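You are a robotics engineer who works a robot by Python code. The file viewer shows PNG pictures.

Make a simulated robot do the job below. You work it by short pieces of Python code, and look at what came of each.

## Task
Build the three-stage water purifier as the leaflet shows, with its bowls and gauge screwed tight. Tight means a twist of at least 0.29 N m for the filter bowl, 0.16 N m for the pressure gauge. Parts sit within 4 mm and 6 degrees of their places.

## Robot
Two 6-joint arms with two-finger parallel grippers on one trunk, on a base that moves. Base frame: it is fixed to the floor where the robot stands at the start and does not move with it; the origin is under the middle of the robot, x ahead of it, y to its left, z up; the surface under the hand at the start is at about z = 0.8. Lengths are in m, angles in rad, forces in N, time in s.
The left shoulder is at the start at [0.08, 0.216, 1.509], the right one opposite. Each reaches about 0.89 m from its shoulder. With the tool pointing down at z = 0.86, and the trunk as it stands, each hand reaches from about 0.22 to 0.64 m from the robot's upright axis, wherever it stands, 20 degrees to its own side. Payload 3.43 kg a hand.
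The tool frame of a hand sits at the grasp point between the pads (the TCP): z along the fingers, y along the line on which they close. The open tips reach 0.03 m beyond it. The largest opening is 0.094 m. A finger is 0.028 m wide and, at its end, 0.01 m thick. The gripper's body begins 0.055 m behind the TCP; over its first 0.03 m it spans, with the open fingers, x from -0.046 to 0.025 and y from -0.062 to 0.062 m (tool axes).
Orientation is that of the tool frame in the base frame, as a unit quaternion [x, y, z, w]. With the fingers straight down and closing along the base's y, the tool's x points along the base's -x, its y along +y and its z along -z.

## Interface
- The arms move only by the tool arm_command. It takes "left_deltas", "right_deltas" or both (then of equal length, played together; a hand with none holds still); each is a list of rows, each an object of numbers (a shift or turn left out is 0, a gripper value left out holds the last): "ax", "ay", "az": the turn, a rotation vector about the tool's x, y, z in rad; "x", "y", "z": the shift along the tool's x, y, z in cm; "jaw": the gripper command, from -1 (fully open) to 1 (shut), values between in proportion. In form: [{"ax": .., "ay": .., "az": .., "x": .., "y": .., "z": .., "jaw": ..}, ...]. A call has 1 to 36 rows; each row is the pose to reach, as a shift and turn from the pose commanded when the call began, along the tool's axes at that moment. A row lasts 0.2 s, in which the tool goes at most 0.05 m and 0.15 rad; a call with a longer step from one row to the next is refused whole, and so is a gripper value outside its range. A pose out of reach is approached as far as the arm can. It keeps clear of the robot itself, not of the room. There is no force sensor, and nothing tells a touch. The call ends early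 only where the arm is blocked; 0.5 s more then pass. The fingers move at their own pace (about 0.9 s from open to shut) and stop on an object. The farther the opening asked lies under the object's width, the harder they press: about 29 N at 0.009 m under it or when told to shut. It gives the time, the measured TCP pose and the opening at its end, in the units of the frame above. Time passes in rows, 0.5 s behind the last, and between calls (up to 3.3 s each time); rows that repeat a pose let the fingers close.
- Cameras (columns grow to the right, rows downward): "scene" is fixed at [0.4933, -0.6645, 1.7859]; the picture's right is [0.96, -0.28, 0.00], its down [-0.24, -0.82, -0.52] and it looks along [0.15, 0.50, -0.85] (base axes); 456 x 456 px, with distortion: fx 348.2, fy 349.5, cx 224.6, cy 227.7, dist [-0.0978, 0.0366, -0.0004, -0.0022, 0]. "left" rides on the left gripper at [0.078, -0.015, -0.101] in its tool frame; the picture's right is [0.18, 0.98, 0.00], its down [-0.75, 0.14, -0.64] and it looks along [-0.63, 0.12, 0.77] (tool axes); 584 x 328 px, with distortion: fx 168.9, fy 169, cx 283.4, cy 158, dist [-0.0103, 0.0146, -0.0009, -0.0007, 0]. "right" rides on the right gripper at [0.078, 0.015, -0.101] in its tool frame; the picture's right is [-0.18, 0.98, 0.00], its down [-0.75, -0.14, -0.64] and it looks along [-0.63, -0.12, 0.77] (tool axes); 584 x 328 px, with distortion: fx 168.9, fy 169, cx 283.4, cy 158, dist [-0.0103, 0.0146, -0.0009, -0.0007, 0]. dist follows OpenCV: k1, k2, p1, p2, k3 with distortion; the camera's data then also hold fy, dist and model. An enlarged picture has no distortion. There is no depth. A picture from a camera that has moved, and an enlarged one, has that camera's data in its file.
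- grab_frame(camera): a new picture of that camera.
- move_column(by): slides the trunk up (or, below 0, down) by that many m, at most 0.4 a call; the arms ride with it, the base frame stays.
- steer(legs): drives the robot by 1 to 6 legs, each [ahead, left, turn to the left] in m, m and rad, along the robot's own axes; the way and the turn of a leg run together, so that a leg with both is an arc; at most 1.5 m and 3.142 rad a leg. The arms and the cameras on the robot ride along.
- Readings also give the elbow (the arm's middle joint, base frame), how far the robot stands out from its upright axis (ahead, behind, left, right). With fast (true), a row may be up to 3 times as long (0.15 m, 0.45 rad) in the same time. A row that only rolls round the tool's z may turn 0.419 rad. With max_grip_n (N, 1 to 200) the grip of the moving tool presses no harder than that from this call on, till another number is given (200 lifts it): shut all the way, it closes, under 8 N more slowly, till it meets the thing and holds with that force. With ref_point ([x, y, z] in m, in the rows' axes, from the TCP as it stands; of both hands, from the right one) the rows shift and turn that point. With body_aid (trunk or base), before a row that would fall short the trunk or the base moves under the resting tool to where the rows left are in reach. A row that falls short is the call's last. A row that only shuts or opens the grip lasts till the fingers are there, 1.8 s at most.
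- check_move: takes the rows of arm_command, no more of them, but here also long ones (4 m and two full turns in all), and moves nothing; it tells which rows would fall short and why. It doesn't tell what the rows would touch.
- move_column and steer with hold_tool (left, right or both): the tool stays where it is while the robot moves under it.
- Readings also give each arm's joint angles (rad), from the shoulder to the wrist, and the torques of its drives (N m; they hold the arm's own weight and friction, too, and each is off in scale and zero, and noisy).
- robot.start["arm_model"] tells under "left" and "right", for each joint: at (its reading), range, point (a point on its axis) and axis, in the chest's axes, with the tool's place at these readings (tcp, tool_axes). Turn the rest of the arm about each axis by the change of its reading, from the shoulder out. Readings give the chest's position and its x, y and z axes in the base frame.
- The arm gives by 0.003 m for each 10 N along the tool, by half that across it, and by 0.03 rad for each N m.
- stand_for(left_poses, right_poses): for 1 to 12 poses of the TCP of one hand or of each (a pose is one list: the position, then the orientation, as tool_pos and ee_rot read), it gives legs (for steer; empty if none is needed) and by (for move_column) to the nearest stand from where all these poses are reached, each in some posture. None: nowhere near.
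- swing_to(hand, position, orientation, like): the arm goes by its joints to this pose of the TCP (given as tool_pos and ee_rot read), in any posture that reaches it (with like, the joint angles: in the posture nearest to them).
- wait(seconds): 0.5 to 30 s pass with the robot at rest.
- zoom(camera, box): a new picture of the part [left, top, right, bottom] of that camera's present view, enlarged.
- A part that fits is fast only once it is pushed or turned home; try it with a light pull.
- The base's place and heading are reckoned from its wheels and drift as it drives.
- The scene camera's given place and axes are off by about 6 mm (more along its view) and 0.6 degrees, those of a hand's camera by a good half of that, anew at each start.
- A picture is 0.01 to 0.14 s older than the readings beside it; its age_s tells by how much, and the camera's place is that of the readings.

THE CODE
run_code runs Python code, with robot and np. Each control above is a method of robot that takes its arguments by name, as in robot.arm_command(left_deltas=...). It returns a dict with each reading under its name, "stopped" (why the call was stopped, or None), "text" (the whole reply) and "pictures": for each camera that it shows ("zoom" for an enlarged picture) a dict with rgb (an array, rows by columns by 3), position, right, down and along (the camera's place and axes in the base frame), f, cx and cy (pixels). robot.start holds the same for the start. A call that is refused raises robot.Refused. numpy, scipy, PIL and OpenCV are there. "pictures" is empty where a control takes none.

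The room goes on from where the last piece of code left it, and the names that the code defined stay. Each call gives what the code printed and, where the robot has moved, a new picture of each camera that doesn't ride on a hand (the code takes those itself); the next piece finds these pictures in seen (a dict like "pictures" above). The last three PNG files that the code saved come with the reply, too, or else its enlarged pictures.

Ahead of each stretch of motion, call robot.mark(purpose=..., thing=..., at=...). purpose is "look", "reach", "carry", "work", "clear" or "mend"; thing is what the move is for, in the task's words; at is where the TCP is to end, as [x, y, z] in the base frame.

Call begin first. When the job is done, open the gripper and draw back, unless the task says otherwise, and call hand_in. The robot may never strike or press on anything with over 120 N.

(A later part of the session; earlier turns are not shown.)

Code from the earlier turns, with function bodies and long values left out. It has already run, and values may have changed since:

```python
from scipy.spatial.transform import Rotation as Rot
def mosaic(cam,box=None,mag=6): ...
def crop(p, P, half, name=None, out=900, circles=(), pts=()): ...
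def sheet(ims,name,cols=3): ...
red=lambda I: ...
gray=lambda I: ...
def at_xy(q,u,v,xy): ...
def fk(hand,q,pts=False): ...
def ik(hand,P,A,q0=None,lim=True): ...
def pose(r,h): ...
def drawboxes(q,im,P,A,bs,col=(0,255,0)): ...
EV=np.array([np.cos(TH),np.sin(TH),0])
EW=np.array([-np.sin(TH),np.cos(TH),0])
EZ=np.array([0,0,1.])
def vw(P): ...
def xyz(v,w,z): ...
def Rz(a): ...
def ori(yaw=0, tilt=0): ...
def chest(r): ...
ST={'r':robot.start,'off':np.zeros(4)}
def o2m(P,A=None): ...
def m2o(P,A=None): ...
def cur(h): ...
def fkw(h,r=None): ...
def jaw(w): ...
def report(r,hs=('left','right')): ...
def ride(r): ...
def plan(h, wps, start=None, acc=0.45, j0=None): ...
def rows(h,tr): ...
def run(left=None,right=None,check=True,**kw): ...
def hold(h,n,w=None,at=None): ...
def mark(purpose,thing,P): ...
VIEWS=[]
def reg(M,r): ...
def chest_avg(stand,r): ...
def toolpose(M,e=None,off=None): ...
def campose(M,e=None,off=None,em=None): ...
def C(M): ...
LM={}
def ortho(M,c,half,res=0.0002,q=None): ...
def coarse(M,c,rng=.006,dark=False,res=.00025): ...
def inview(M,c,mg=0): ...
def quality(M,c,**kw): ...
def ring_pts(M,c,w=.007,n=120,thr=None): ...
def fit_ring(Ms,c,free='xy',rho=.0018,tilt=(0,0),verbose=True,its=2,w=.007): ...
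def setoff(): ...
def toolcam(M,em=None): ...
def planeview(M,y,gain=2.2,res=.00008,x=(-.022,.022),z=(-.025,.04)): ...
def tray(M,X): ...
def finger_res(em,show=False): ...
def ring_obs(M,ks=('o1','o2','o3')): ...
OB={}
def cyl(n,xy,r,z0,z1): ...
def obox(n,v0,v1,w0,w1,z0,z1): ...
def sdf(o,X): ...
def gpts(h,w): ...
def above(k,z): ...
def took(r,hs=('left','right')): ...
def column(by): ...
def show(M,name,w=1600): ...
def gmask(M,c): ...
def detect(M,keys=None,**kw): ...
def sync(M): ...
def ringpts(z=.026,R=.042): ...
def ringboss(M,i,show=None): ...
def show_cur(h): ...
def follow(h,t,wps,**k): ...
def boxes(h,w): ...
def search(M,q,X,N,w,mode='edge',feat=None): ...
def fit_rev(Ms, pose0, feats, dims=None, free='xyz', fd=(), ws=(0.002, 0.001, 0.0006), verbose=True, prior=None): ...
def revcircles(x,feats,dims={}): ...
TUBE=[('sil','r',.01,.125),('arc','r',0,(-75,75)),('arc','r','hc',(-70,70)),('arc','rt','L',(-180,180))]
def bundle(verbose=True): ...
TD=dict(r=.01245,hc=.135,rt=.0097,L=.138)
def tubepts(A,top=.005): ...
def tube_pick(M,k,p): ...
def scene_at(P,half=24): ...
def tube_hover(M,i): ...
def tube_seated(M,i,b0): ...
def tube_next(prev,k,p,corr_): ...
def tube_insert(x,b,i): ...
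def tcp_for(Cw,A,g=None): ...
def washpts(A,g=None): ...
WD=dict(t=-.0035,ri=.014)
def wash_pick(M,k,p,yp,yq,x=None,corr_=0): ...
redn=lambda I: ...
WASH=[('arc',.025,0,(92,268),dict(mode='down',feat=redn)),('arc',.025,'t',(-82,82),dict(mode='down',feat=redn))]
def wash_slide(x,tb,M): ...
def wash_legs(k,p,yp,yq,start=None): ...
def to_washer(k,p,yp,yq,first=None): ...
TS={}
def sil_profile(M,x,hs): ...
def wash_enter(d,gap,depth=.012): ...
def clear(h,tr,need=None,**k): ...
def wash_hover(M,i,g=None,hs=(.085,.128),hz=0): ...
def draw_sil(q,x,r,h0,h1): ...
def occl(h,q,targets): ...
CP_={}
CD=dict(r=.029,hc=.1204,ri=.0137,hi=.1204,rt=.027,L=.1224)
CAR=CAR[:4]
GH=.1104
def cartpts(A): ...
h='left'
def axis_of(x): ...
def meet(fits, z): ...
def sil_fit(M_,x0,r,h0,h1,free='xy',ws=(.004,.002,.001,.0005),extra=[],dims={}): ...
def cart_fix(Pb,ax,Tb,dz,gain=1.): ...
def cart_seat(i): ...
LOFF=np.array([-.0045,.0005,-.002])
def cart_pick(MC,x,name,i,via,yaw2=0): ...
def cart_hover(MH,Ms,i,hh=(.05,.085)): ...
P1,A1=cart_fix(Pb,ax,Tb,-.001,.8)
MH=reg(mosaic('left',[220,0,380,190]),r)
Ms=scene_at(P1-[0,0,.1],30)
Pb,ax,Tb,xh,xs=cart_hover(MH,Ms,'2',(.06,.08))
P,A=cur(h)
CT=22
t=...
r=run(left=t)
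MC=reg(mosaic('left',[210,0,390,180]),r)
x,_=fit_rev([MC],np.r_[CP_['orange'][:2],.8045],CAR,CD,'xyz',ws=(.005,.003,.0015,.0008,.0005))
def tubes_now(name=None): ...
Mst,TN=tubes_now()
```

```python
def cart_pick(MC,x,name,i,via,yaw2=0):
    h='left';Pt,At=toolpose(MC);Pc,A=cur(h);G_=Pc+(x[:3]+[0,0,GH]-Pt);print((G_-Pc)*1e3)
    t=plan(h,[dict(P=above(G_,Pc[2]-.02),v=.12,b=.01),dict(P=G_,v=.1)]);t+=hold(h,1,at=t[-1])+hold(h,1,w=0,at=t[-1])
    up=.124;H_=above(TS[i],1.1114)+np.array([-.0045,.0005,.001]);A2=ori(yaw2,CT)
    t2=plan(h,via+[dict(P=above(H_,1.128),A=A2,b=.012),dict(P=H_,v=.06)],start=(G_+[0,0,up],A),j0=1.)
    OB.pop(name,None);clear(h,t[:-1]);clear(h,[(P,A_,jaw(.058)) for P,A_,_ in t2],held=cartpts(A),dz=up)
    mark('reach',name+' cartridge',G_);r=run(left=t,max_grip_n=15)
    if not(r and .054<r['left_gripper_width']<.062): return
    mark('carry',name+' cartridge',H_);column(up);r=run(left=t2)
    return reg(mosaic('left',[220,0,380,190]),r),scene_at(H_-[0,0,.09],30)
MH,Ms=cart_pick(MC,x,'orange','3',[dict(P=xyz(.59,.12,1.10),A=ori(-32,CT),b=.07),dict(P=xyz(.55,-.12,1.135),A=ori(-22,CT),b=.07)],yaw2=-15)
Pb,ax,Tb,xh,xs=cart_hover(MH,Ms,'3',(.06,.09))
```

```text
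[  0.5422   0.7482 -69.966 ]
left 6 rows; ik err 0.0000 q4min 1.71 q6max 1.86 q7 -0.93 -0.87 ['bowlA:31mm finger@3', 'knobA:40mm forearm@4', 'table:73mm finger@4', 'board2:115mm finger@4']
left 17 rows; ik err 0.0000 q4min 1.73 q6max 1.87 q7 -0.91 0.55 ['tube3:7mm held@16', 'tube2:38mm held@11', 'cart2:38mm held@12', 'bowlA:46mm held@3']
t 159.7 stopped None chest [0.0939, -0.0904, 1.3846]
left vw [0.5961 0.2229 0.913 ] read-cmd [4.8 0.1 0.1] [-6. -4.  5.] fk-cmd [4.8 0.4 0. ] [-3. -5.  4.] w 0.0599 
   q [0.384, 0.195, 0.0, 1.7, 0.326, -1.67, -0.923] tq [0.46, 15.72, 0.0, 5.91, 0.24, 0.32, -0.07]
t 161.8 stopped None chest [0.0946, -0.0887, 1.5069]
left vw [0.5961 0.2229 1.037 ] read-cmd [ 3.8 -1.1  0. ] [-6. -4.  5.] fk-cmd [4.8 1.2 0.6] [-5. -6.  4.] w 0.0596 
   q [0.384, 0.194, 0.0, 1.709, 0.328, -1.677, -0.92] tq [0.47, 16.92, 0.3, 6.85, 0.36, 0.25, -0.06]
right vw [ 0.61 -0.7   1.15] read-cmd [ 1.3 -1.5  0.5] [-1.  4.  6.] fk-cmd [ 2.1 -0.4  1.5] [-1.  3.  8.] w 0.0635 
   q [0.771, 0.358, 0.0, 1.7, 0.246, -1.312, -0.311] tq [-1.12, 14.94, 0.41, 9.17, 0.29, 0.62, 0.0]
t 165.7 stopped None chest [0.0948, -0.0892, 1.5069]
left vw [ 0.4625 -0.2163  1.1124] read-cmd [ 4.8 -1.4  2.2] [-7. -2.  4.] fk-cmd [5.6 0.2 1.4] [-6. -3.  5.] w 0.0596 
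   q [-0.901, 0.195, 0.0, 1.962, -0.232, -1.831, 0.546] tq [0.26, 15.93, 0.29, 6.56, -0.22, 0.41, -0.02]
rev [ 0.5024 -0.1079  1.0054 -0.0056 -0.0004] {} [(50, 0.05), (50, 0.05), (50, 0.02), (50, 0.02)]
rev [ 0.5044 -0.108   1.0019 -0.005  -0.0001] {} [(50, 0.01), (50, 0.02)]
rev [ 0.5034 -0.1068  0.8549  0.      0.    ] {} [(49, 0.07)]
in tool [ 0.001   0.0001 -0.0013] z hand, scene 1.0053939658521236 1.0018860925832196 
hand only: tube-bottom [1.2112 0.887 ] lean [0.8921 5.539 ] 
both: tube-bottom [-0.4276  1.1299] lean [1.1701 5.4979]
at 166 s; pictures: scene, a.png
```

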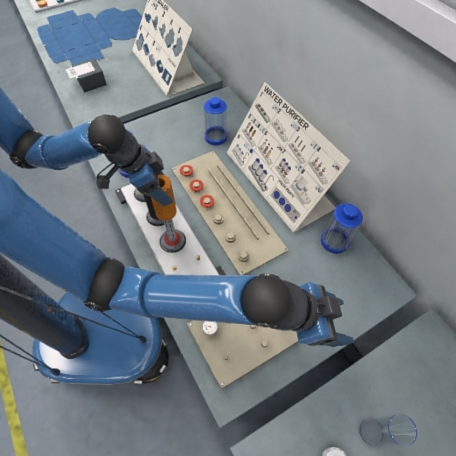

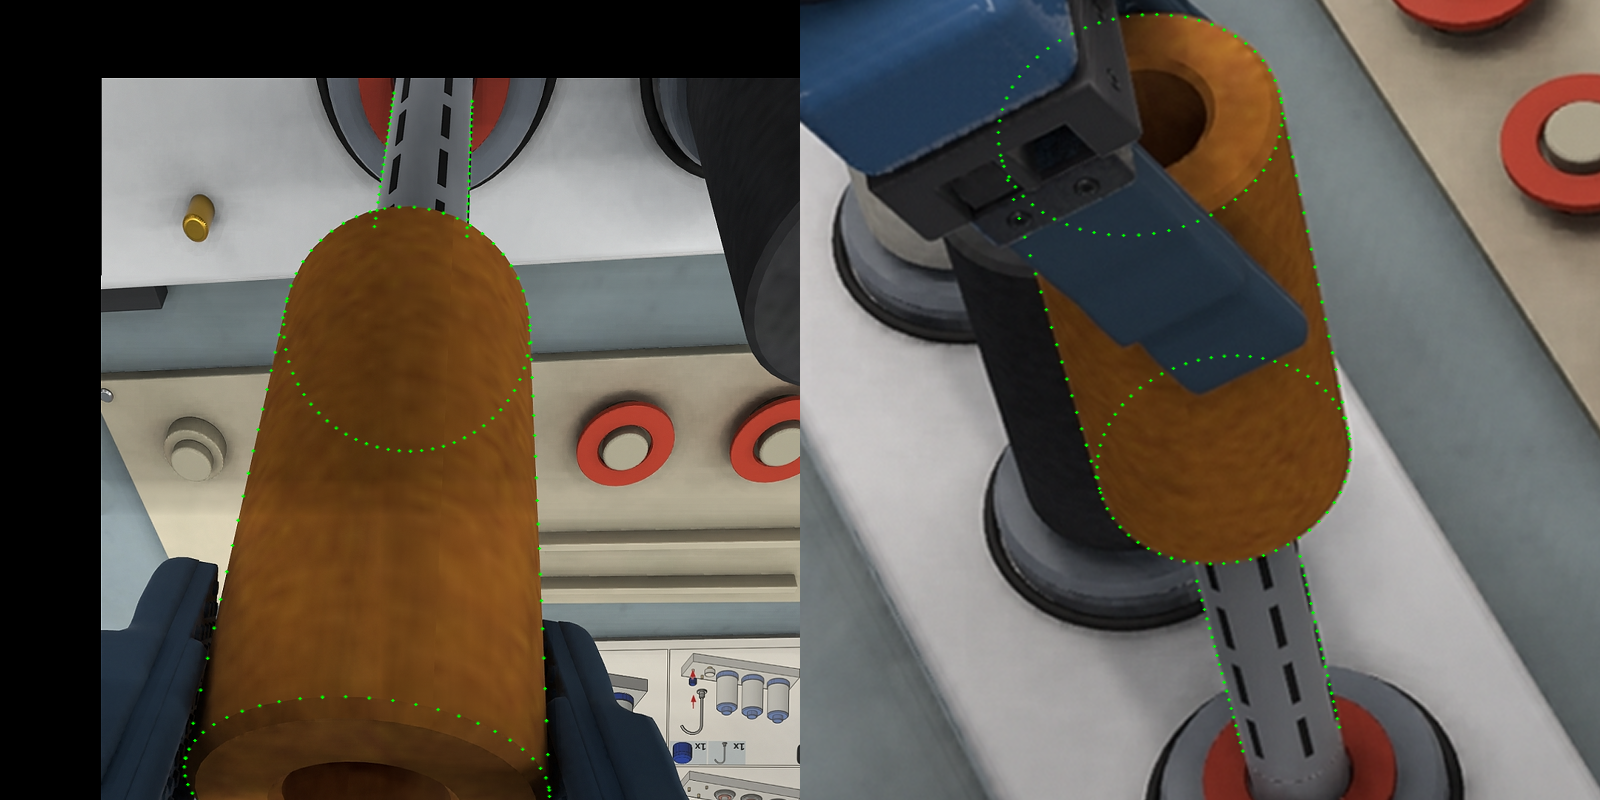

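```python
P1,A1=cart_fix(Pb,ax,Tb,-.002,.6);P1-=.0004*EV
t=plan(h,[dict(P=P1,A=A1,v=.03,b=.002),dict(P=P1-[0,0,.019],v=.03)]);mark('carry','orange cartridge',above(P1,.858+.002+GH));r=run(left=t)
MH=reg(mosaic('left',[220,0,380,190]),r);Ms=scene_at(P1-[0,0,.1],30);Pb,ax,Tb,xh,xs=cart_hover(MH,Ms,'3',(.04,.075))
e0=(Tb-Pb)[:2];e1=e0-ax[:2]*.12;print(np.linalg.norm(e0),np.linalg.norm(e1))
if max(np.linalg.norm(e0),np.linalg.norm(e1))<.0012:
    r=column(-float(xh[2]-.8610));cart_seat('3')
```

```text
t 167.1 stopped None chest [0.0937, -0.0907, 1.5084]
left vw [ 0.4616 -0.2155  1.0914] read-cmd [4.  1.  0.9] [-1. -5.  8.] fk-cmd [ 4.3 -0.2  3.1] [-4. -5.  5.] w 0.0596 
   q [-0.902, 0.166, 0.0, 1.929, -0.234, -1.772, 0.559] tq [0.68, 15.2, 0.22, 6.52, -0.33, 0.37, -0.11]
rev [ 0.5025 -0.1058  0.9846 -0.0021 -0.0112] {} [(50, 0.05), (50, 0.05), (48, 0.03), (50, 0.01)]
rev [ 0.504  -0.105   0.9805  0.0052 -0.0116] {} [(50, 0.01), (50, 0.02)]
rev [ 0.5041 -0.1073  0.8549  0.      0.    ] {} [(44, 0.03)]
in tool [ 0.001   0.0001 -0.0012] z hand, scene 0.9845548389793052 0.9805128548841466 
hand only: tube-bottom [ 1.2754 -1.8322] lean [-10.448    4.6041] 
both: tube-bottom [-0.5999 -1.5506] lean [-10.872    4.6663]
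0.001662552354312154 0.002225067411004927
at 167 s; pictures: scene, a.png
```

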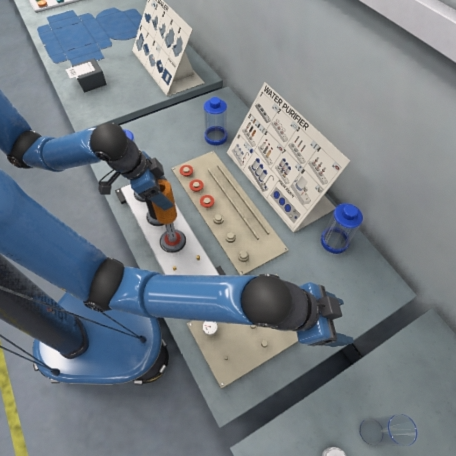

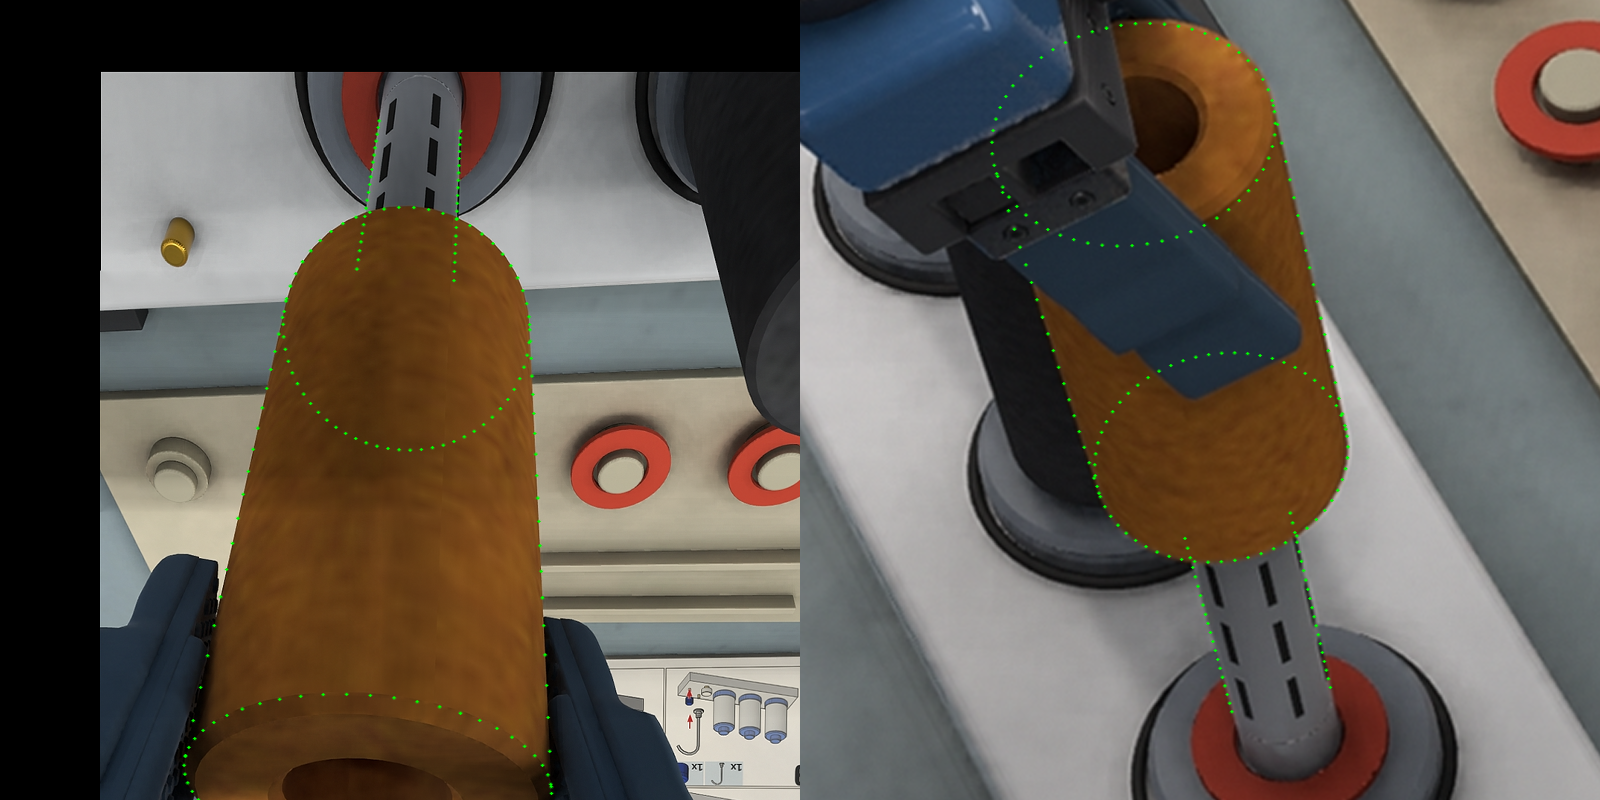

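```python
for M_ in [v for v in VIEWS if v['cam']=='left'][-2:]:
    Pt,At=toolpose(M_);print(Rot.from_matrix(At@ori(-15,CT).T).as_rotvec()*1e3)
P1,A1=cart_fix(Pb,ax,Tb,-.004,.7)
t=plan(h,[dict(P=P1,A=A1,v=.02)]);r=run(left=t)
MH=reg(mosaic('left',[220,0,380,190]),r);Ms=scene_at(P1-[0,0,.1],30);Pb,ax,Tb,xh,xs=cart_hover(MH,Ms,'3',(.04,.072))
e0=(Tb-Pb)[:2];e1=e0-ax[:2]*.12;print(np.linalg.norm(e0),np.linalg.norm(e1))
if max(np.linalg.norm(e0),np.linalg.norm(e1))<.0012:
    r=column(-float(xh[2]-.8610));cart_seat('3')
```

```text
[-5.9561 -3.8207  4.594 ]
[-1.0733 -5.5885  5.0919]
t 168.1 stopped None chest [0.0936, -0.0904, 1.5084]
left vw [ 0.4618 -0.2174  1.0874] read-cmd [4.4 1.4 3.5] [-2. -7.  6.] fk-cmd [3.7 0.7 4. ] [-2. -7.  5.] w 0.0594 
   q [-0.904, 0.169, 0.0, 1.916, -0.234, -1.77, 0.562] tq [0.74, 16.41, 0.26, 6.21, -0.13, 0.52, -0.05]
rev [ 0.5026 -0.1067  0.9814  0.0013 -0.0106] {} [(50, 0.05), (50, 0.04), (49, 0.02), (50, 0.02)]
rev [ 0.5036 -0.1058  0.9772  0.0059 -0.0106] {} [(50, 0.02), (50, 0.03)]
rev [ 0.5046 -0.1067  0.8549  0.      0.    ] {} [(42, 0.02)]
in tool [ 0.0009  0.0001 -0.0011] z hand, scene 0.981384531199242 0.9772117998020463 
hand only: tube-bottom [ 1.9271 -0.5019] lean [-10.667    1.0958] 
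both: tube-bottom [ 0.1144 -0.2376] lean [-10.6798   1.0977]
0.000263728505135043 0.0014440444700192512
at 168 s; pictures: scene, a.png
```

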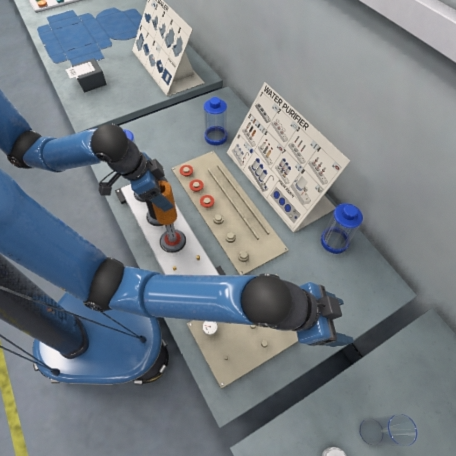

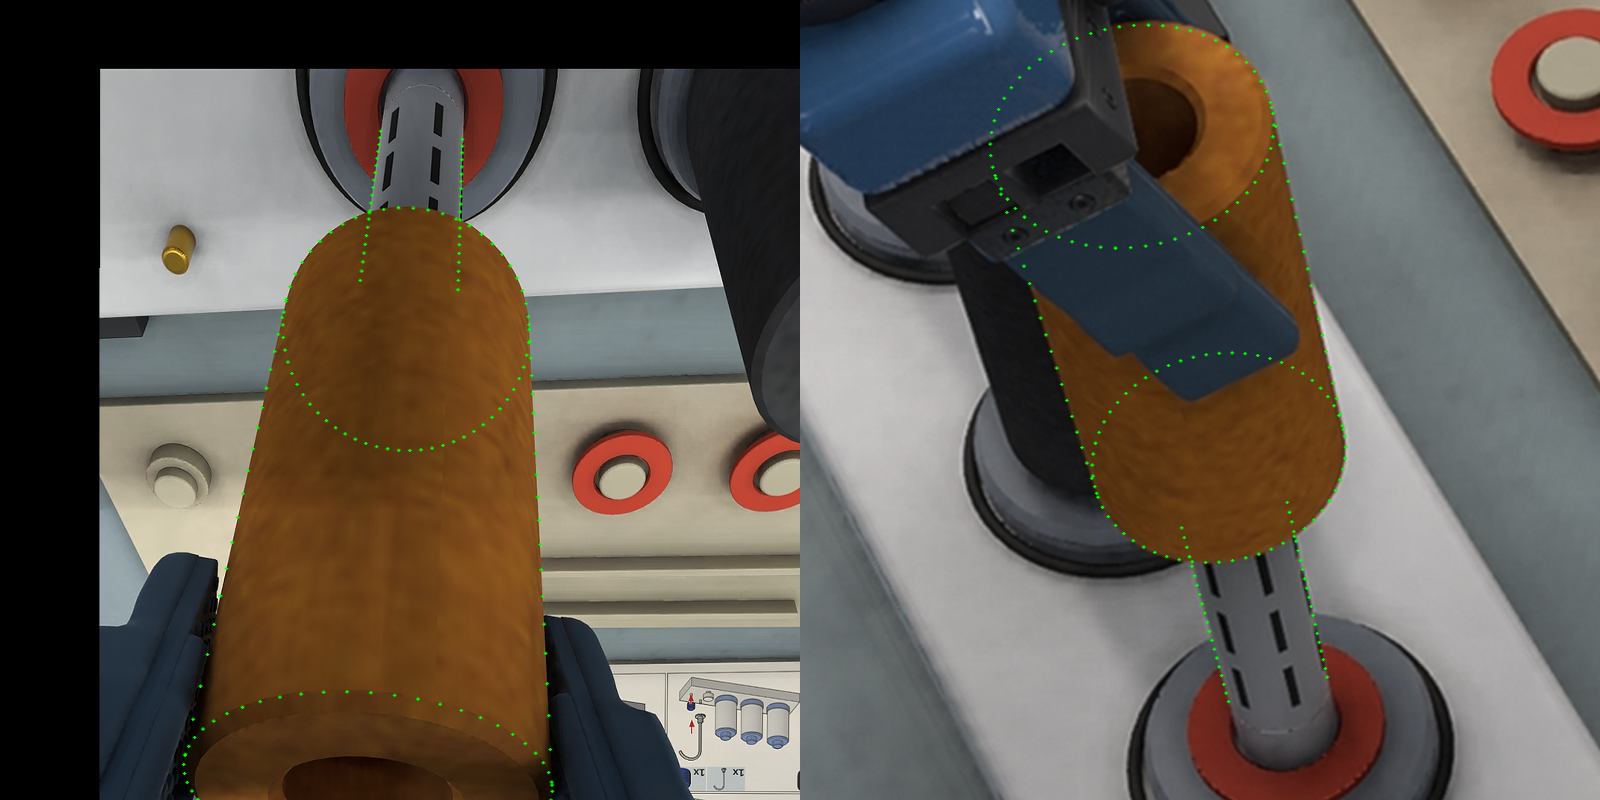

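```python
r=column(-.1195);cart_seat('3')
```

```text
t 170.1 stopped None chest [0.095, -0.0903, 1.3881]
left vw [ 0.4618 -0.2174  0.9679] read-cmd [ 3.8 -0.2  4.3] [-2. -7.  6.] fk-cmd [4.8 0.4 3.1] [-3. -6.  4.] w 0.0594 
   q [-0.904, 0.169, 0.0, 1.916, -0.232, -1.77, 0.562] tq [0.27, 14.45, 0.13, 6.15, -0.15, 0.45, -0.03]
right vw [ 0.61   -0.7     1.0305] read-cmd [ 2.4 -1.5  2.5] [ 0. -1.  7.] fk-cmd [ 3.5 -2.5  2.8] [-2. -0.  8.] w 0.0635 
   q [0.771, 0.36, 0.0, 1.698, 0.246, -1.309, -0.312] tq [-1.06, 14.11, 0.35, 8.64, 0.32, 0.8, -0.1]
rev [ 0.5036 -0.1073  0.8613  0.      0.    ] {} [(50, 0.09), (50, 0.03)]
lower edge z (0.860 when home) 0.8613173647199148
at 170 s; pictures: scene, a.png
```

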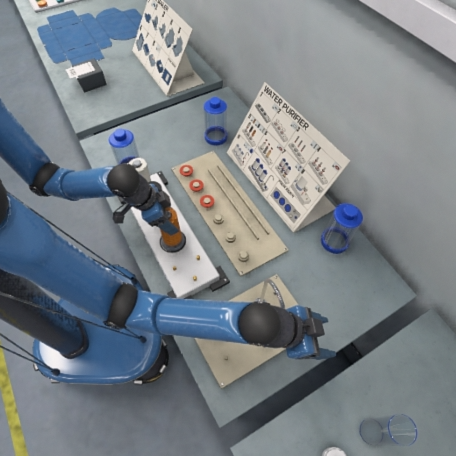

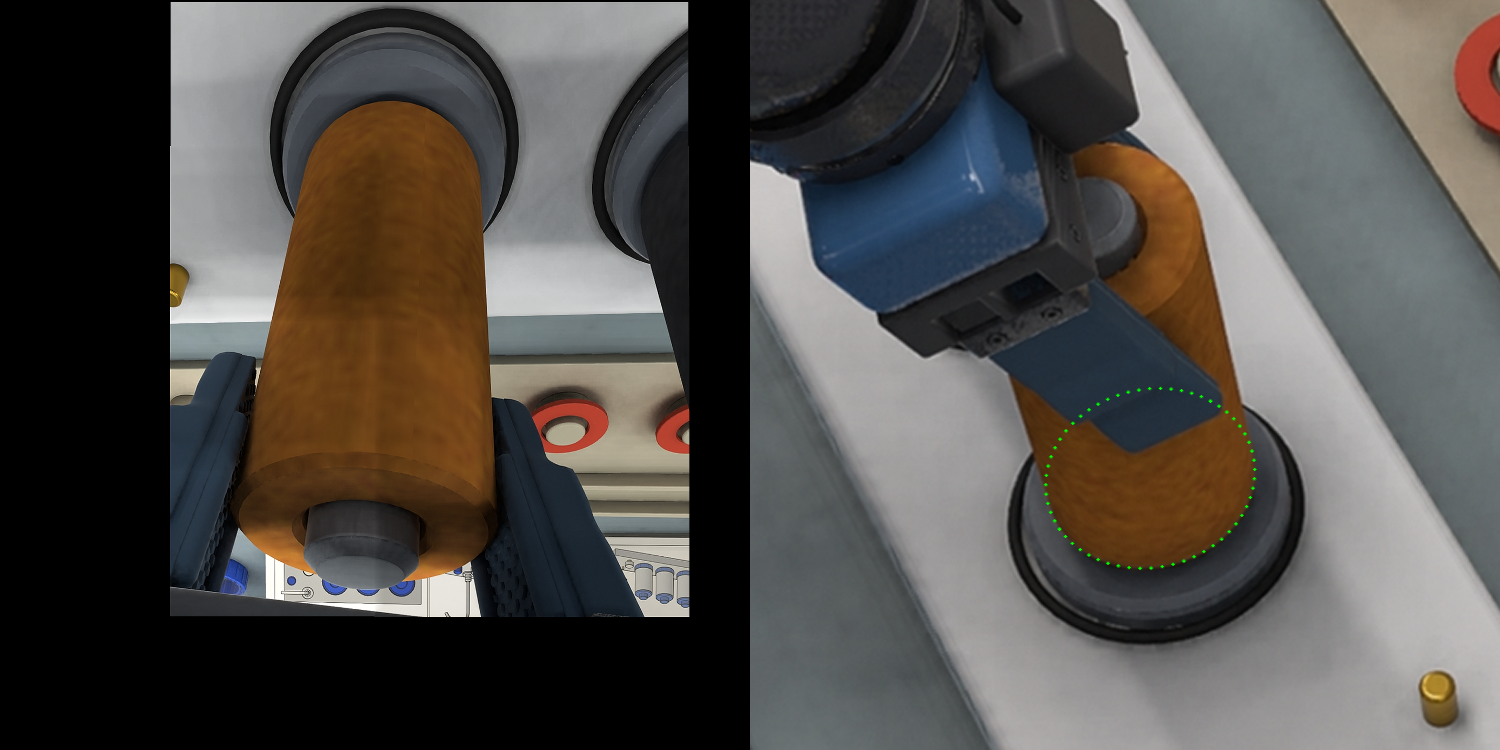

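```python
cyl('cart3',TS['3'],.029,.85,.983);P,A=cur(h);WT=20;WG=np.array([.007,0,.026]);LOFF=np.array([-.004,0,-.002])
def top_legs(k,i,yp,yq):
    A1=ori(yp,WT);A2=ori(yq,WT);Cw=above(k,.823);Cp=above(TS[i],1.006)+np.array([-.0045,0,-.001]);f=np.r_[A1[:2,2],0]/np.linalg.norm(A1[:2,2])
    hov=tcp_for(Cw-.004*f+[0,0,.03],A1)+LOFF;mid=Cw*.6+Cp*.4
    carry=[dict(P=tcp_for(Cw+[0,0,.014],A1),v=.06,b=.004),dict(P=tcp_for(Cw+[0,0,.13],A1),b=.06),dict(P=tcp_for(above(mid,1.028),ori((yp+yq)/2,WT)),A=ori((yp+yq)/2,WT),b=.04),dict(P=tcp_for(above(Cp,1.022),A2),A=A2,b=.006),dict(P=tcp_for(Cp,A2),v=.05)]
    return A1,A2,Cw,Cp,hov,carry
def top_reach(k,i,yp,yq,start,j0):
    A1,A2,Cw,Cp,hov,carry=top_legs(k,i,yp,yq);P,A=start
    first=[dict(P=above(P,1.05),v=.12,b=.012)] if P[2]<1.045 else []
    return plan('left',first+[dict(P=above(P*.35+hov*.65+.015*EV,1.045),A=ori(yp*.8,WT),b=.05,w=.064),dict(P=above(hov,.95),A=A1,b=.04),dict(P=hov,v=.12)],start=start,j0=j0)
t0=[(P-[0,0,.002],A,1)]*2+[(P-[0,0,.002],A,jaw(.078))]
t=top_reach('w3','3',-42,-10,(P+[0,0,.1175],A),jaw(.078));q=clear(h,t,dz=.1195,top=5)[-1]
for k,i in(('w3','3'),('w2','2'),('w1','1')):
    A1,A2,Cw,Cp,hov,carry=top_legs(k,i,-42,-10)
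    clear(h,plan(h,carry,start=(tcp_for(Cw,A1),A1),j0=jaw(.064)),skip=[k,k+'peg','board2','table'],dz=.1195,held=washpts(A1),q0=q,top=5)
mark('carry','orange cartridge',P-[0,0,.002]);r=run(left=t0);mark('clear','orange cartridge',P+[0,0,.1175]);column(.1195)
mark('reach','washer',t[-1][0]);r=run(left=t)
MW=reg(mosaic('left',[220,50,350,160]),r)
x,_=fit_rev([MW],np.r_[LM['w3']['c'][:2],.8243],WASH,WD,'xyz',ws=(.005,.003,.0015,.0008));print(LM['w3']['c'])
Mst,TN=tubes_now()
sheet([crop(MW,x[:3],.04,out=700,circles=revcircles(x,WASH,WD)),crop(Mst,TS['2'][:3]+[0,0,.1],.14,out=700,circles=sum([revcircles(TN[i],TUBE[2:],TD) for i in'123'],[]))],'a.png',2)
```

```text
left 12 rows; ik err 0.0000 q4min 0.95 q6max 1.75 q7 -0.39 0.53 ['w3:22mm finger@11', 'w3peg:27mm finger@11', 'w2:28mm finger@11', 'board2:34mm finger@11', 'cart1:36mm camera@9']
left 14 rows; ik err 0.0000 q4min 0.77 q6max 1.69 q7 -0.41 0.69 ['tube3:13mm held@13', 'cart3:17mm finger@13', 'w2:24mm finger@0', 'w4peg:26mm finger@0', 'w2peg:35mm finger@0']
left 14 rows; ik err 0.0000 q4min 0.93 q6max 1.68 q7 -0.58 0.48 ['tube2:13mm held@13', 'w3:14mm finger@0', 'cart2:17mm finger@13', 'cart1:23mm camera@3', 'w1:24mm finger@0']
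left 14 rows; ik err 0.0000 q4min 1.00 q6max 1.66 q7 -0.78 0.18 ['tube1:13mm held@13', 'w2:14mm finger@0', 'cart1:17mm finger@13', 'bowlA:21mm camera@0', 'w2peg:26mm finger@0']
t 171.1 stopped None chest [0.095, -0.0903, 1.388]
left vw [ 0.4618 -0.2174  0.9659] read-cmd [4.2 1.5 1.5] [-2. -7.  6.] fk-cmd [4.9 1.  1.8] [-2. -9.  6.] w 0.0777 
   q [-0.904, 0.164, 0.0, 1.911, -0.234, -1.759, 0.565] tq [0.38, 13.95, 0.21, 6.1, -0.08, 0.38, -0.07]
t 173.2 stopped None chest [0.0937, -0.0903, 1.5082]
left vw [ 0.4618 -0.2174  1.0854] read-cmd [3.9 1.3 1.4] [-2. -7.  6.] fk-cmd [3.8 0.4 3.2] [-4. -8.  5.] w 0.0777 
   q [-0.904, 0.166, 0.0, 1.911, -0.232, -1.761, 0.565] tq [0.01, 15.33, 0.38, 6.29, -0.1, 0.27, -0.07]
right vw [ 0.61 -0.7   1.15] read-cmd [ 2.1 -1.2  1.7] [-0.  2.  9.] fk-cmd [ 2.1 -2.4  2.2] [-1.  2.  8.] w 0.0635 
   q [0.771, 0.36, 0.0, 1.695, 0.246, -1.309, -0.312] tq [-1.02, 14.93, 0.36, 9.26, 0.29, 0.62, 0.01]
t 175.9 stopped None chest [0.0939, -0.0904, 1.5083]
left vw [ 0.6291 -0.1184  0.8778] read-cmd [4.3 0.2 1.3] [ 0. -4.  8.] fk-cmd [3.4 1.  1.9] [ 0. -2.  5.] w 0.0635 
   q [-0.398, 0.38, 0.0, 0.944, 0.133, -0.995, -0.386] tq [0.6, 18.73, -0.06, 5.92, 0.13, 0.27, -0.06]
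rev [0.6473 0.0248 0.8242 0.     0.    ] {} [(50, 0.03), (50, 0.03)]
[0.6492 0.023  0.828  0.011 ]
1 moved [ 0.0207 -0.118 ]
2 moved [ 0.3062 -0.393 ]
3 moved [ 0.0895 -0.3766]
at 176 s; pictures: scene, a.png
```

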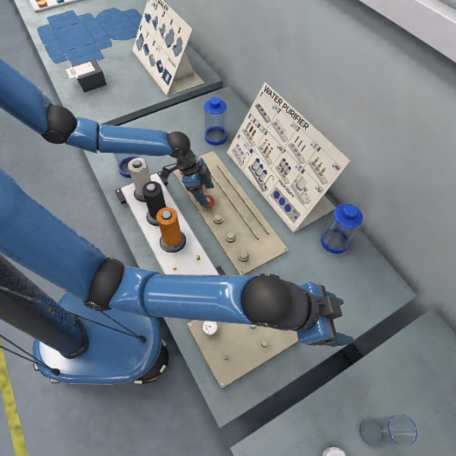

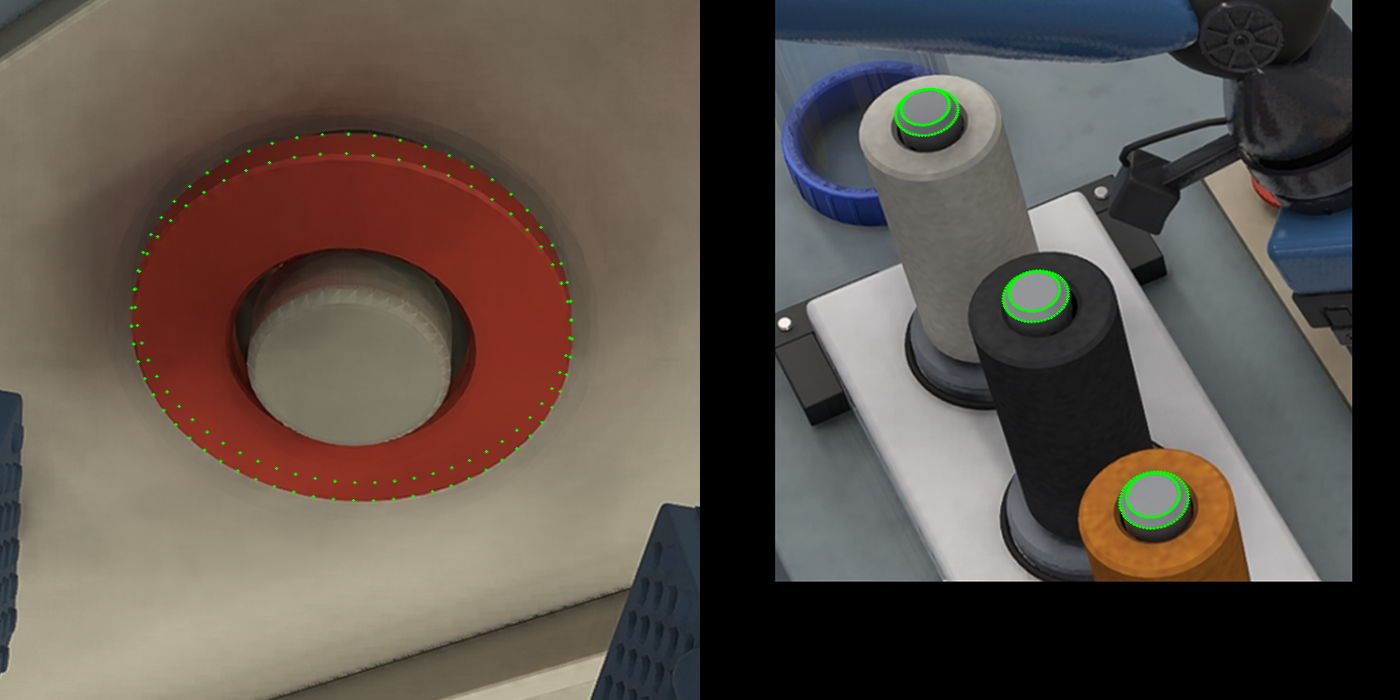

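```python
def top_pick(M,x,k,i,yp=-42,yq=-10):
    h='left';A1,A2,Cw,Cp,hov,carry=top_legs(k,i,yp,yq)
    Pt,At=toolpose(M);Pc,A=cur(h);G_=Pc+(x[:3]-[0,0,.0015]-At@WG-Pt);print('vs nominal',(G_-tcp_for(Cw,A1))*1e3)
    t=plan(h,[dict(P=above(G_,G_[2]+.014),v=.06,b=.006),dict(P=G_,v=.04)]);t+=hold(h,1,at=t[-1])+hold(h,1,w=0,at=t[-1])
    carry[0]['P']=G_+[0,0,.014]
    t2=follow(h,t,carry);OB.pop(k,None);clear(h,[(P,A,jaw(.05)) for P,A,_ in t2],skip=[k+'peg','board2','table'],held=washpts(A1))
    mark('reach','washer',G_);r=run(left=t,max_grip_n=20)
    if not(r and .045<r['left_gripper_width']<.053): return None
    mark('carry','washer',t2[-1][0]);r=run(left=t2)
    return reg(mosaic('left',[220,40,350,160]),ST['r'])
def top_hover(M,i):
    Pt,At=toolpose(M);Ms=scene_at(Pt+At@WG)
    x,_=fit_rev([M],Pt+At@WG+[0,0,.0015],WASH,WD,'xyzab',ws=(.004,.002,.001,.0006))
    c0=np.r_[TN[i][:2],.86];cb,_=fit_rev([M],c0,[('sil','r',.07,.118),CAR[2]],CD,'xyz',ws=(.005,.003,.0015,.0006))
    tb,_=fit_rev([M],np.r_[cb[:2],cb[2]-.005],[('sil','r',.129,.134),('arc','r','hc',(-75,75))],TD,'xy',ws=(.0015,.001,.0005))
    print('washer in tool',At.T@(x[:3]-[0,0,.0015]-Pt),'tilt',x[3:]*1e3);print('HAND tube top - washer top (v,w,z) mm',vw(tb[:3]+[0,0,.138]-x[:3])*1e3,'cartridge - washer',vw(cb[:3]-x[:3])[:2]*1e3)
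    gap=x[2]-tb[2]-.138
    xs,_=fit_rev([Ms],np.r_[x[:2]+TN[i][:2]-tb[:2],.8549+.138+gap,x[3:]],[('arc',.025,0,(-180,180),WASH[0][4])],WD,'xy',ws=(.002,.001,.0005));print('SCENE tube - washer',vw(TN[i][:3]-xs[:3])[:2]*1e3)
    sheet([crop(M,x[:3]-[0,0,.01],.042,out=800,circles=revcircles(x,WASH,WD)+revcircles(tb,TUBE[2:],TD)+revcircles(cb,CAR[2:3],CD)),crop(Ms,x[:3],.045,out=800,circles=revcircles(xs,WASH[:1],WD)+revcircles(TN[i],TUBE[2:3],TD))],'a.png',2)
    return x,tb,cb,xs
MH=top_pick(MW,x,'w3','3');x,tb,cb,xs=top_hover(MH,'3')
```

```text
vs nominal [-5.2914  0.5886 -2.083 ]
left 14 rows; ik err 0.0000 q4min 0.79 q6max 1.69 q7 -0.4 0.69 ['tube3:13mm held@13', 'cart3:16mm finger@13', 'w2:23mm finger@0', 'w4peg:32mm finger@0']
t 179.2 stopped None chest [0.0926, -0.0894, 1.5071]
left vw [ 0.631  -0.1202  0.8477] read-cmd [4.5 0.3 3.4] [ 1. -1.  9.] fk-cmd [4.6 1.1 3. ] [-1. -3.  8.] w 0.049 
   q [-0.401, 0.456, 0.0, 0.723, 0.147, -0.85, -0.405] tq [-0.14, 18.2, 0.27, 4.13, 0.26, 0.18, -0.02]
t 182.5 stopped None chest [0.0931, -0.0897, 1.5071]
left vw [ 0.4601 -0.2163  1.0318] read-cmd [4.2 1.7 1.4] [-1. -7. -1.] fk-cmd [3.9 0.5 0.7] [-2. -8. -2.] w 0.049 
   q [-0.908, 0.138, 0.0, 1.773, -0.234, -1.637, 0.682] tq [0.34, 13.76, 0.42, 6.07, -0.14, 0.39, -0.06]
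rev [ 0.5042 -0.1072  1.0074  0.01   -0.0136] {} [(50, 0.02), (50, 0.03)]
rev [ 0.503  -0.1077  0.862   0.      0.    ] {} [(50, 0.03), (48, 0.03)]
rev [ 0.502  -0.1081  0.857   0.      0.    ] {} [(47, 0.29), (44, 0.17)]
washer in tool [ 0.007  -0.0001  0.0268] tilt [  9.9682 -13.6246]
HAND tube top - washer top (v,w,z) mm [ -2.364   -0.341  -12.3273] cartridge - washer [-1.2763 -0.1941]
rev [ 0.5043 -0.1063  1.0052  0.01   -0.0136] {} [(24, 0.1)]
SCENE tube - washer [-0.7737 -1.2549]
at 182 s; pictures: scene, a.png
```

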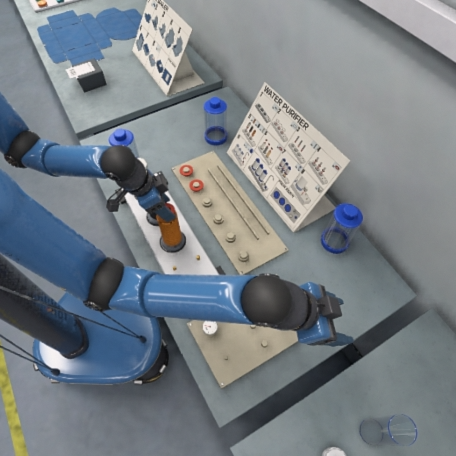

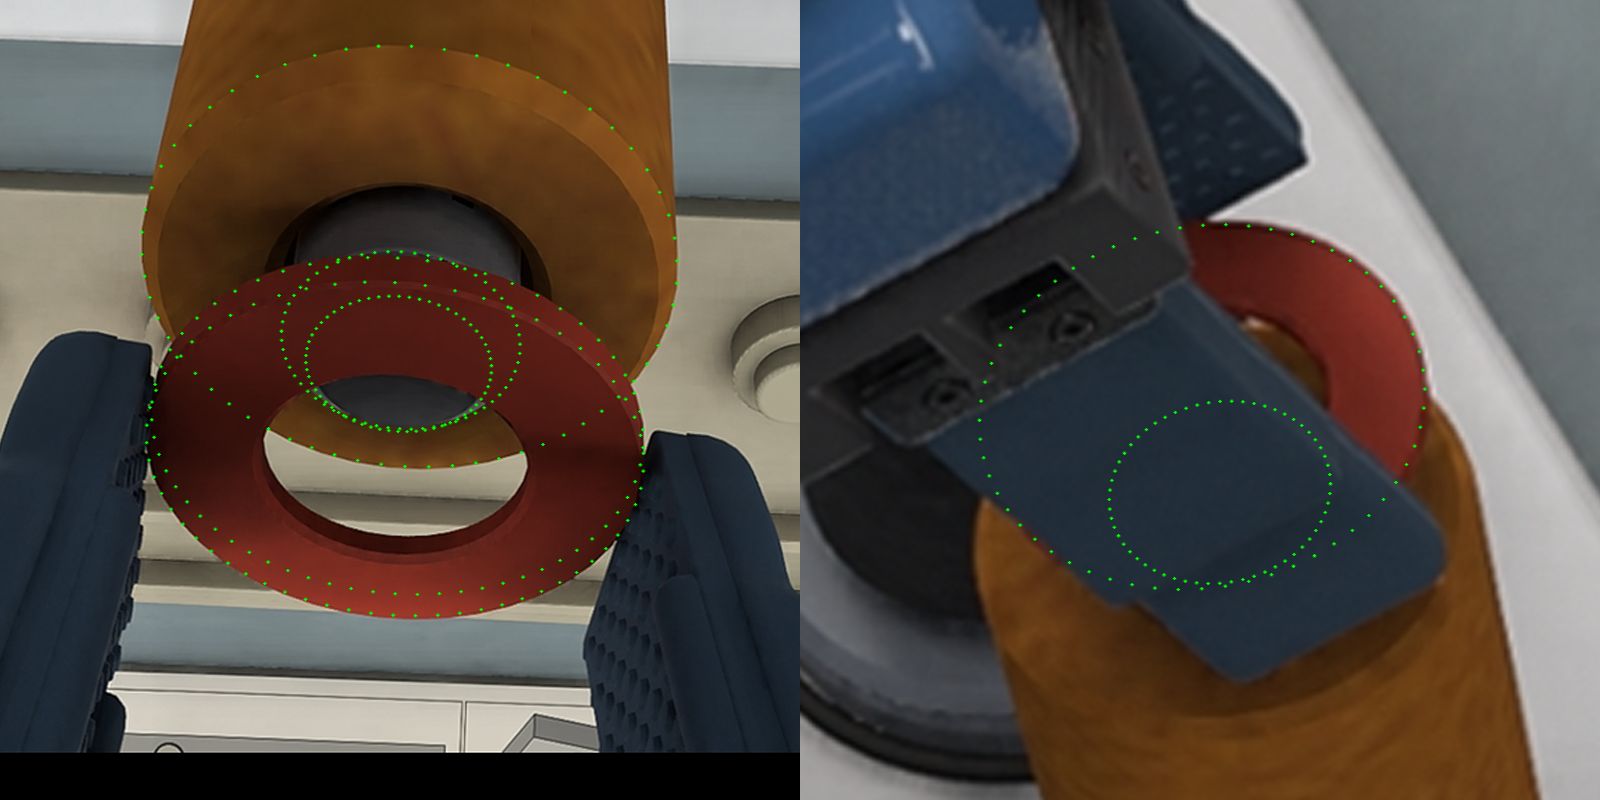

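```python
TC={}
for i in'123':
    c_,_=fit_rev([Mst],np.r_[TN[i][:2],.86],[('arc','r','hc',(-110,110)),('sil','r',.09,.118)],CD,'xy',ws=(.002,.001,.0005));TC[i]=np.r_[TN[i][:2]-c_[:2],0];print(i,'tube - cartridge',vw(TC[i])[:2]*1e3)
tb,_=fit_rev([MH],np.r_[cb[:2]+TC['3'][:2],cb[2]-.005],[('sil','r',.1275,.131)],TD,'xy',ws=(.001,.0005));f=np.r_[cur(h)[1][:2,2],0];f/=np.linalg.norm(f);lat=np.cross(EZ,f)
o_=C(MH)['position'];dd=(tb[:3]-o_)*[1,1,0];dd/=np.linalg.norm(dd);print('tube - cartridge sideways in hand view',np.cross(dd,(tb[:3]-cb[:3]))[2]*1e3)
```

```text
rev [0.4543 0.1072 0.86   0.     0.    ] {} [(50, 0.02), (49, 0.05)]
1 tube - cartridge [ 0.3652 -0.5943]
rev [0.4808 0.0003 0.86   0.     0.    ] {} [(49, 0.03), (47, 0.03)]
2 tube - cartridge [-1.2585 -0.5004]
rev [ 0.5037 -0.1067  0.86    0.      0.    ] {} [(50, 0.03), (50, 0.03)]
3 tube - cartridge [-0.1056 -0.9991]
rev [ 0.5047 -0.1085  0.857   0.      0.    ] {} [(47, 0.31)]
tube - cartridge sideways in hand view -1.0073874050095677
at 182 s; pictures: none, as the robot has not moved
```

```python
for i in'123': TC[i]=TC[i]+.00055*EW
def top_set(M,x,cb,i):
    h='left';P,A=cur(h);Pt,At=toolpose(M);d=np.r_[cb[:2]-x[:2],0]+TC[i];dz=-((Pt+At@[.014,0,.03])[2]-(cb[2]+.1224)-.0007);print(vw(d)*1e3,dz)
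    t=plan(h,[dict(P=P+d+[0,0,-.003],v=.03,b=.002),dict(P=P+d+[0,0,dz],v=.025)]);mark('carry','washer',t[-1][0]);r=run(left=t)
    M=reg(mosaic('left',[220,50,350,160]),r);Pt,At=toolpose(M)
    y,_=fit_rev([M],Pt+At@WG+[0,0,.0015],WASH,WD,'xyzab',ws=(.003,.002,.001,.0006));print('in tool',At.T@(y[:3]-[0,0,.0015]-Pt),'tilt',y[3:]*1e3)
    sheet([crop(M,y[:3],.042,out=800,circles=revcircles(y,WASH,WD))],'a.png',1)
top_set(MH,x,cb,'3')
```

```text
[-1.3819 -0.6432  0.    ] -0.015267788083455226
t 183.8 stopped None chest [0.0934, -0.0896, 1.5082]
left vw [ 0.4587 -0.217   1.0166] read-cmd [5.4 1.3 1.3] [-1. -7. -1.] fk-cmd [4.  1.5 1.5] [-0. -9. -1.] w 0.049 
   q [-0.911, 0.127, 0.0, 1.737, -0.236, -1.592, 0.696] tq [0.39, 13.72, -0.08, 6.29, -0.11, 0.23, -0.09]
rev [ 0.5026 -0.1073  0.992   0.0126 -0.0176] {} [(50, 0.04), (50, 0.05)]
in tool [ 0.0072 -0.0002  0.0265] tilt [ 12.5451 -17.5909]
at 184 s; pictures: scene, a.png
```

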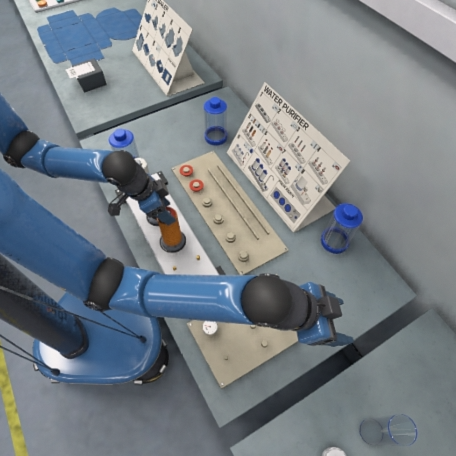

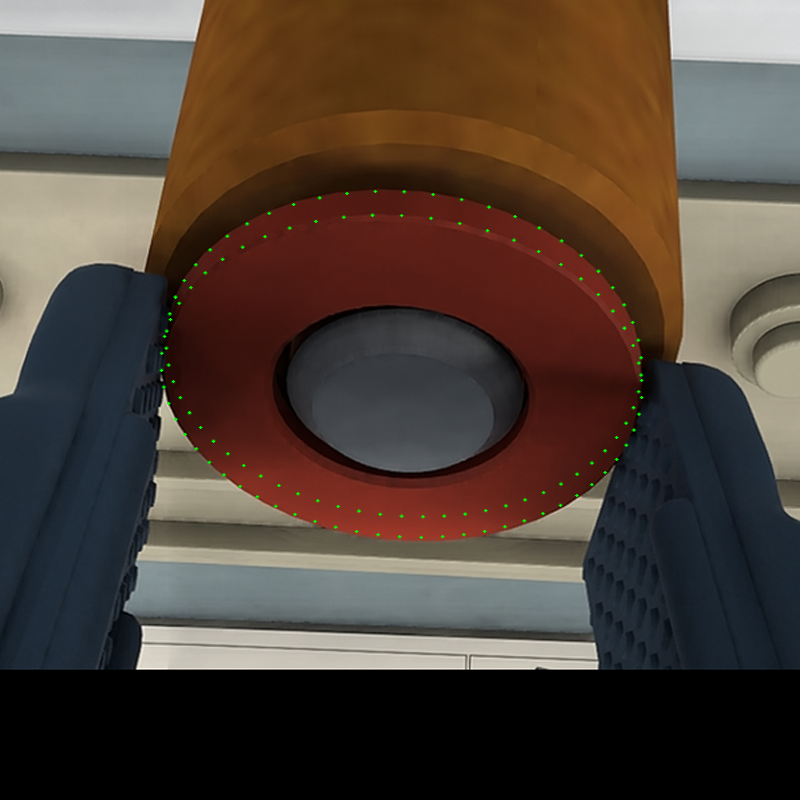

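```python
def top_next(k,i):
    t=hold(h,1,w=.064);t+=top_reach(k,i,-42,-10,cur(h),jaw(.064));clear(h,t[1:],need=1);mark('reach','washer',t[-1][0]);r=run(left=t)
    MW=reg(mosaic('left',[220,50,350,160]),r)
    x,_=fit_rev([MW],np.r_[LM[k]['c'][:2],.8243],WASH,WD,'xyz',ws=(.005,.003,.0015,.0008));print(LM[k]['c'])
    Ms=reg(mosaic('scene',[120,145,190,225]),r)
    sheet([crop(MW,x[:3],.04,out=600,circles=revcircles(x,WASH,WD)),crop(Ms,TS['2'][:3]+[0,0,.12],.14,out=600)],'b.png',2);return MW,x
MW,x=top_next('w2','2')
```

```text
left 15 rows; ik err 0.0000 q4min 1.08 q6max 1.69 q7 -0.57 0.7 ['cart3:10mm finger@0', 'cart1:19mm camera@12', 'tube3:20mm finger@0', 'w2:22mm finger@14']
t 188.0 stopped None chest [0.0934, -0.0896, 1.5082]
left vw [ 0.6293 -0.0384  0.8778] read-cmd [3.9 0.7 0.3] [-3. -3.  2.] fk-cmd [3.5 1.6 1.9] [-4. -2.  3.] w 0.064 
   q [-0.229, 0.293, 0.0, 1.075, 0.194, -1.065, -0.571] tq [0.3, 17.27, 0.32, 6.15, 0.15, 0.27, -0.01]
rev [0.6309 0.1021 0.8253 0.     0.    ] {} [(50, 0.03), (50, 0.03)]
[0.6314 0.1009 0.8281 0.011 ]
at 188 s; pictures: scene, b.png
```

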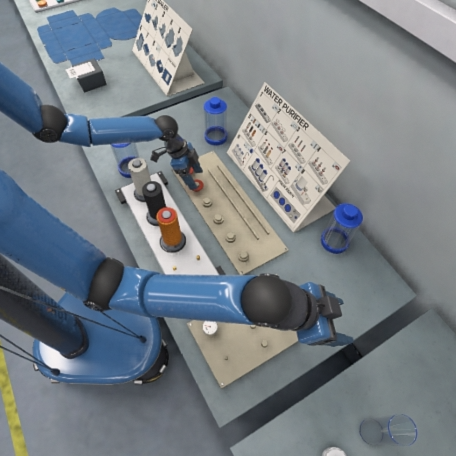

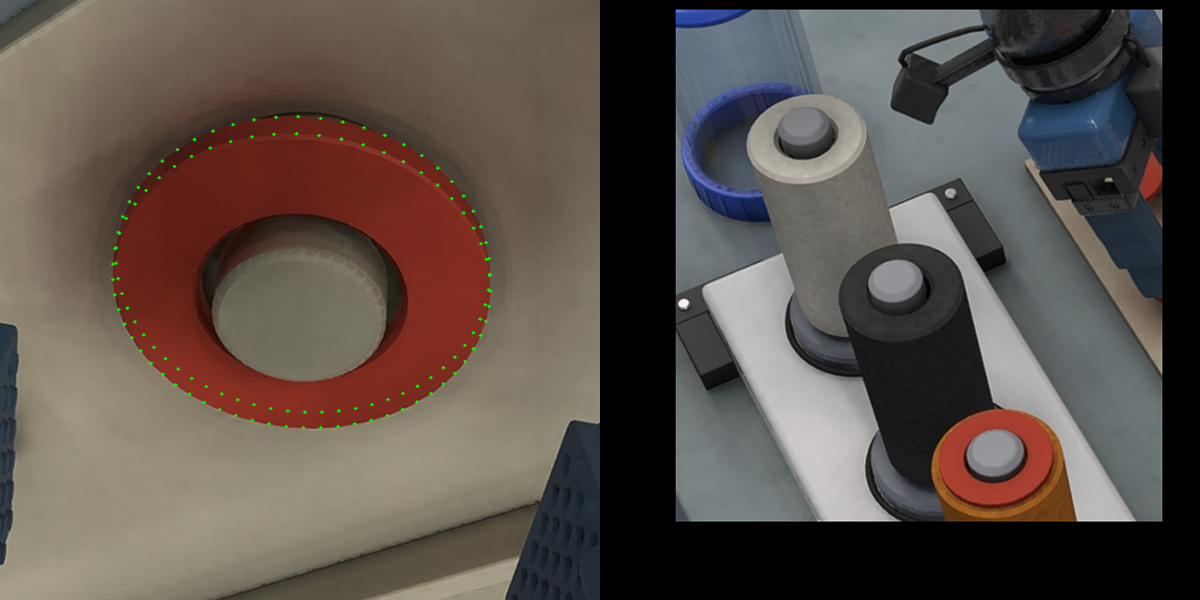

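```python
MH=top_pick(MW,x,'w2','2')
if MH is not None: x,tb,cb,xs=top_hover(MH,'2')
```

```text
vs nominal [-4.373   0.156  -0.9293]
left 14 rows; ik err 0.0000 q4min 0.95 q6max 1.68 q7 -0.58 0.49 ['tube2:13mm held@13', 'cart2:16mm finger@13', 'cart1:20mm camera@0', 'w1:24mm finger@0']
t 190.0 stopped None chest [0.0933, -0.0895, 1.5082]
left vw [ 0.6319 -0.0409  0.8489] read-cmd [ 4.2 -0.7  2. ] [-4. -1.  1.] fk-cmd [4.3 1.1 2.5] [-5. -3.  3.] w 0.0491 
   q [-0.234, 0.349, 0.0, 0.895, 0.209, -0.942, -0.595] tq [0.29, 18.42, 0.2, 5.53, 0.18, 0.38, -0.08]
t 193.9 stopped None chest [0.0933, -0.0895, 1.5082]
left vw [ 0.4604 -0.1064  1.0318] read-cmd [3.9 0.3 1.4] [-1. -7. -3.] fk-cmd [4.3 1.8 2.8] [-1. -5. -4.] w 0.0491 
   q [-0.689, -0.073, 0.0, 2.021, -0.169, -1.634, 0.471] tq [0.73, 9.64, 0.29, 6.02, -0.1, 0.31, -0.06]
rev [ 0.479   0.0011  1.0087 -0.0218 -0.0088] {} [(50, 0.02), (50, 0.09)]
rev [0.48  0.    0.862 0.    0.   ] {} [(50, 0.01), (49, 0.02)]
rev [ 0.479  -0.0015  0.857   0.      0.    ] {} [(50, 0.23), (33, 0.17)]
washer in tool [ 0.0077 -0.0001  0.0261] tilt [-21.8387  -8.7835]
HAND tube top - washer top (v,w,z) mm [ -0.6485  -2.4999 -13.7303] cartridge - washer [ 0.6936 -1.2835]
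rev [ 0.4796  0.0006  1.0066 -0.0218 -0.0088] {} [(27, 0.08)]
SCENE tube - washer [-0.1527 -1.1075]
at 194 s; pictures: scene, a.png
```

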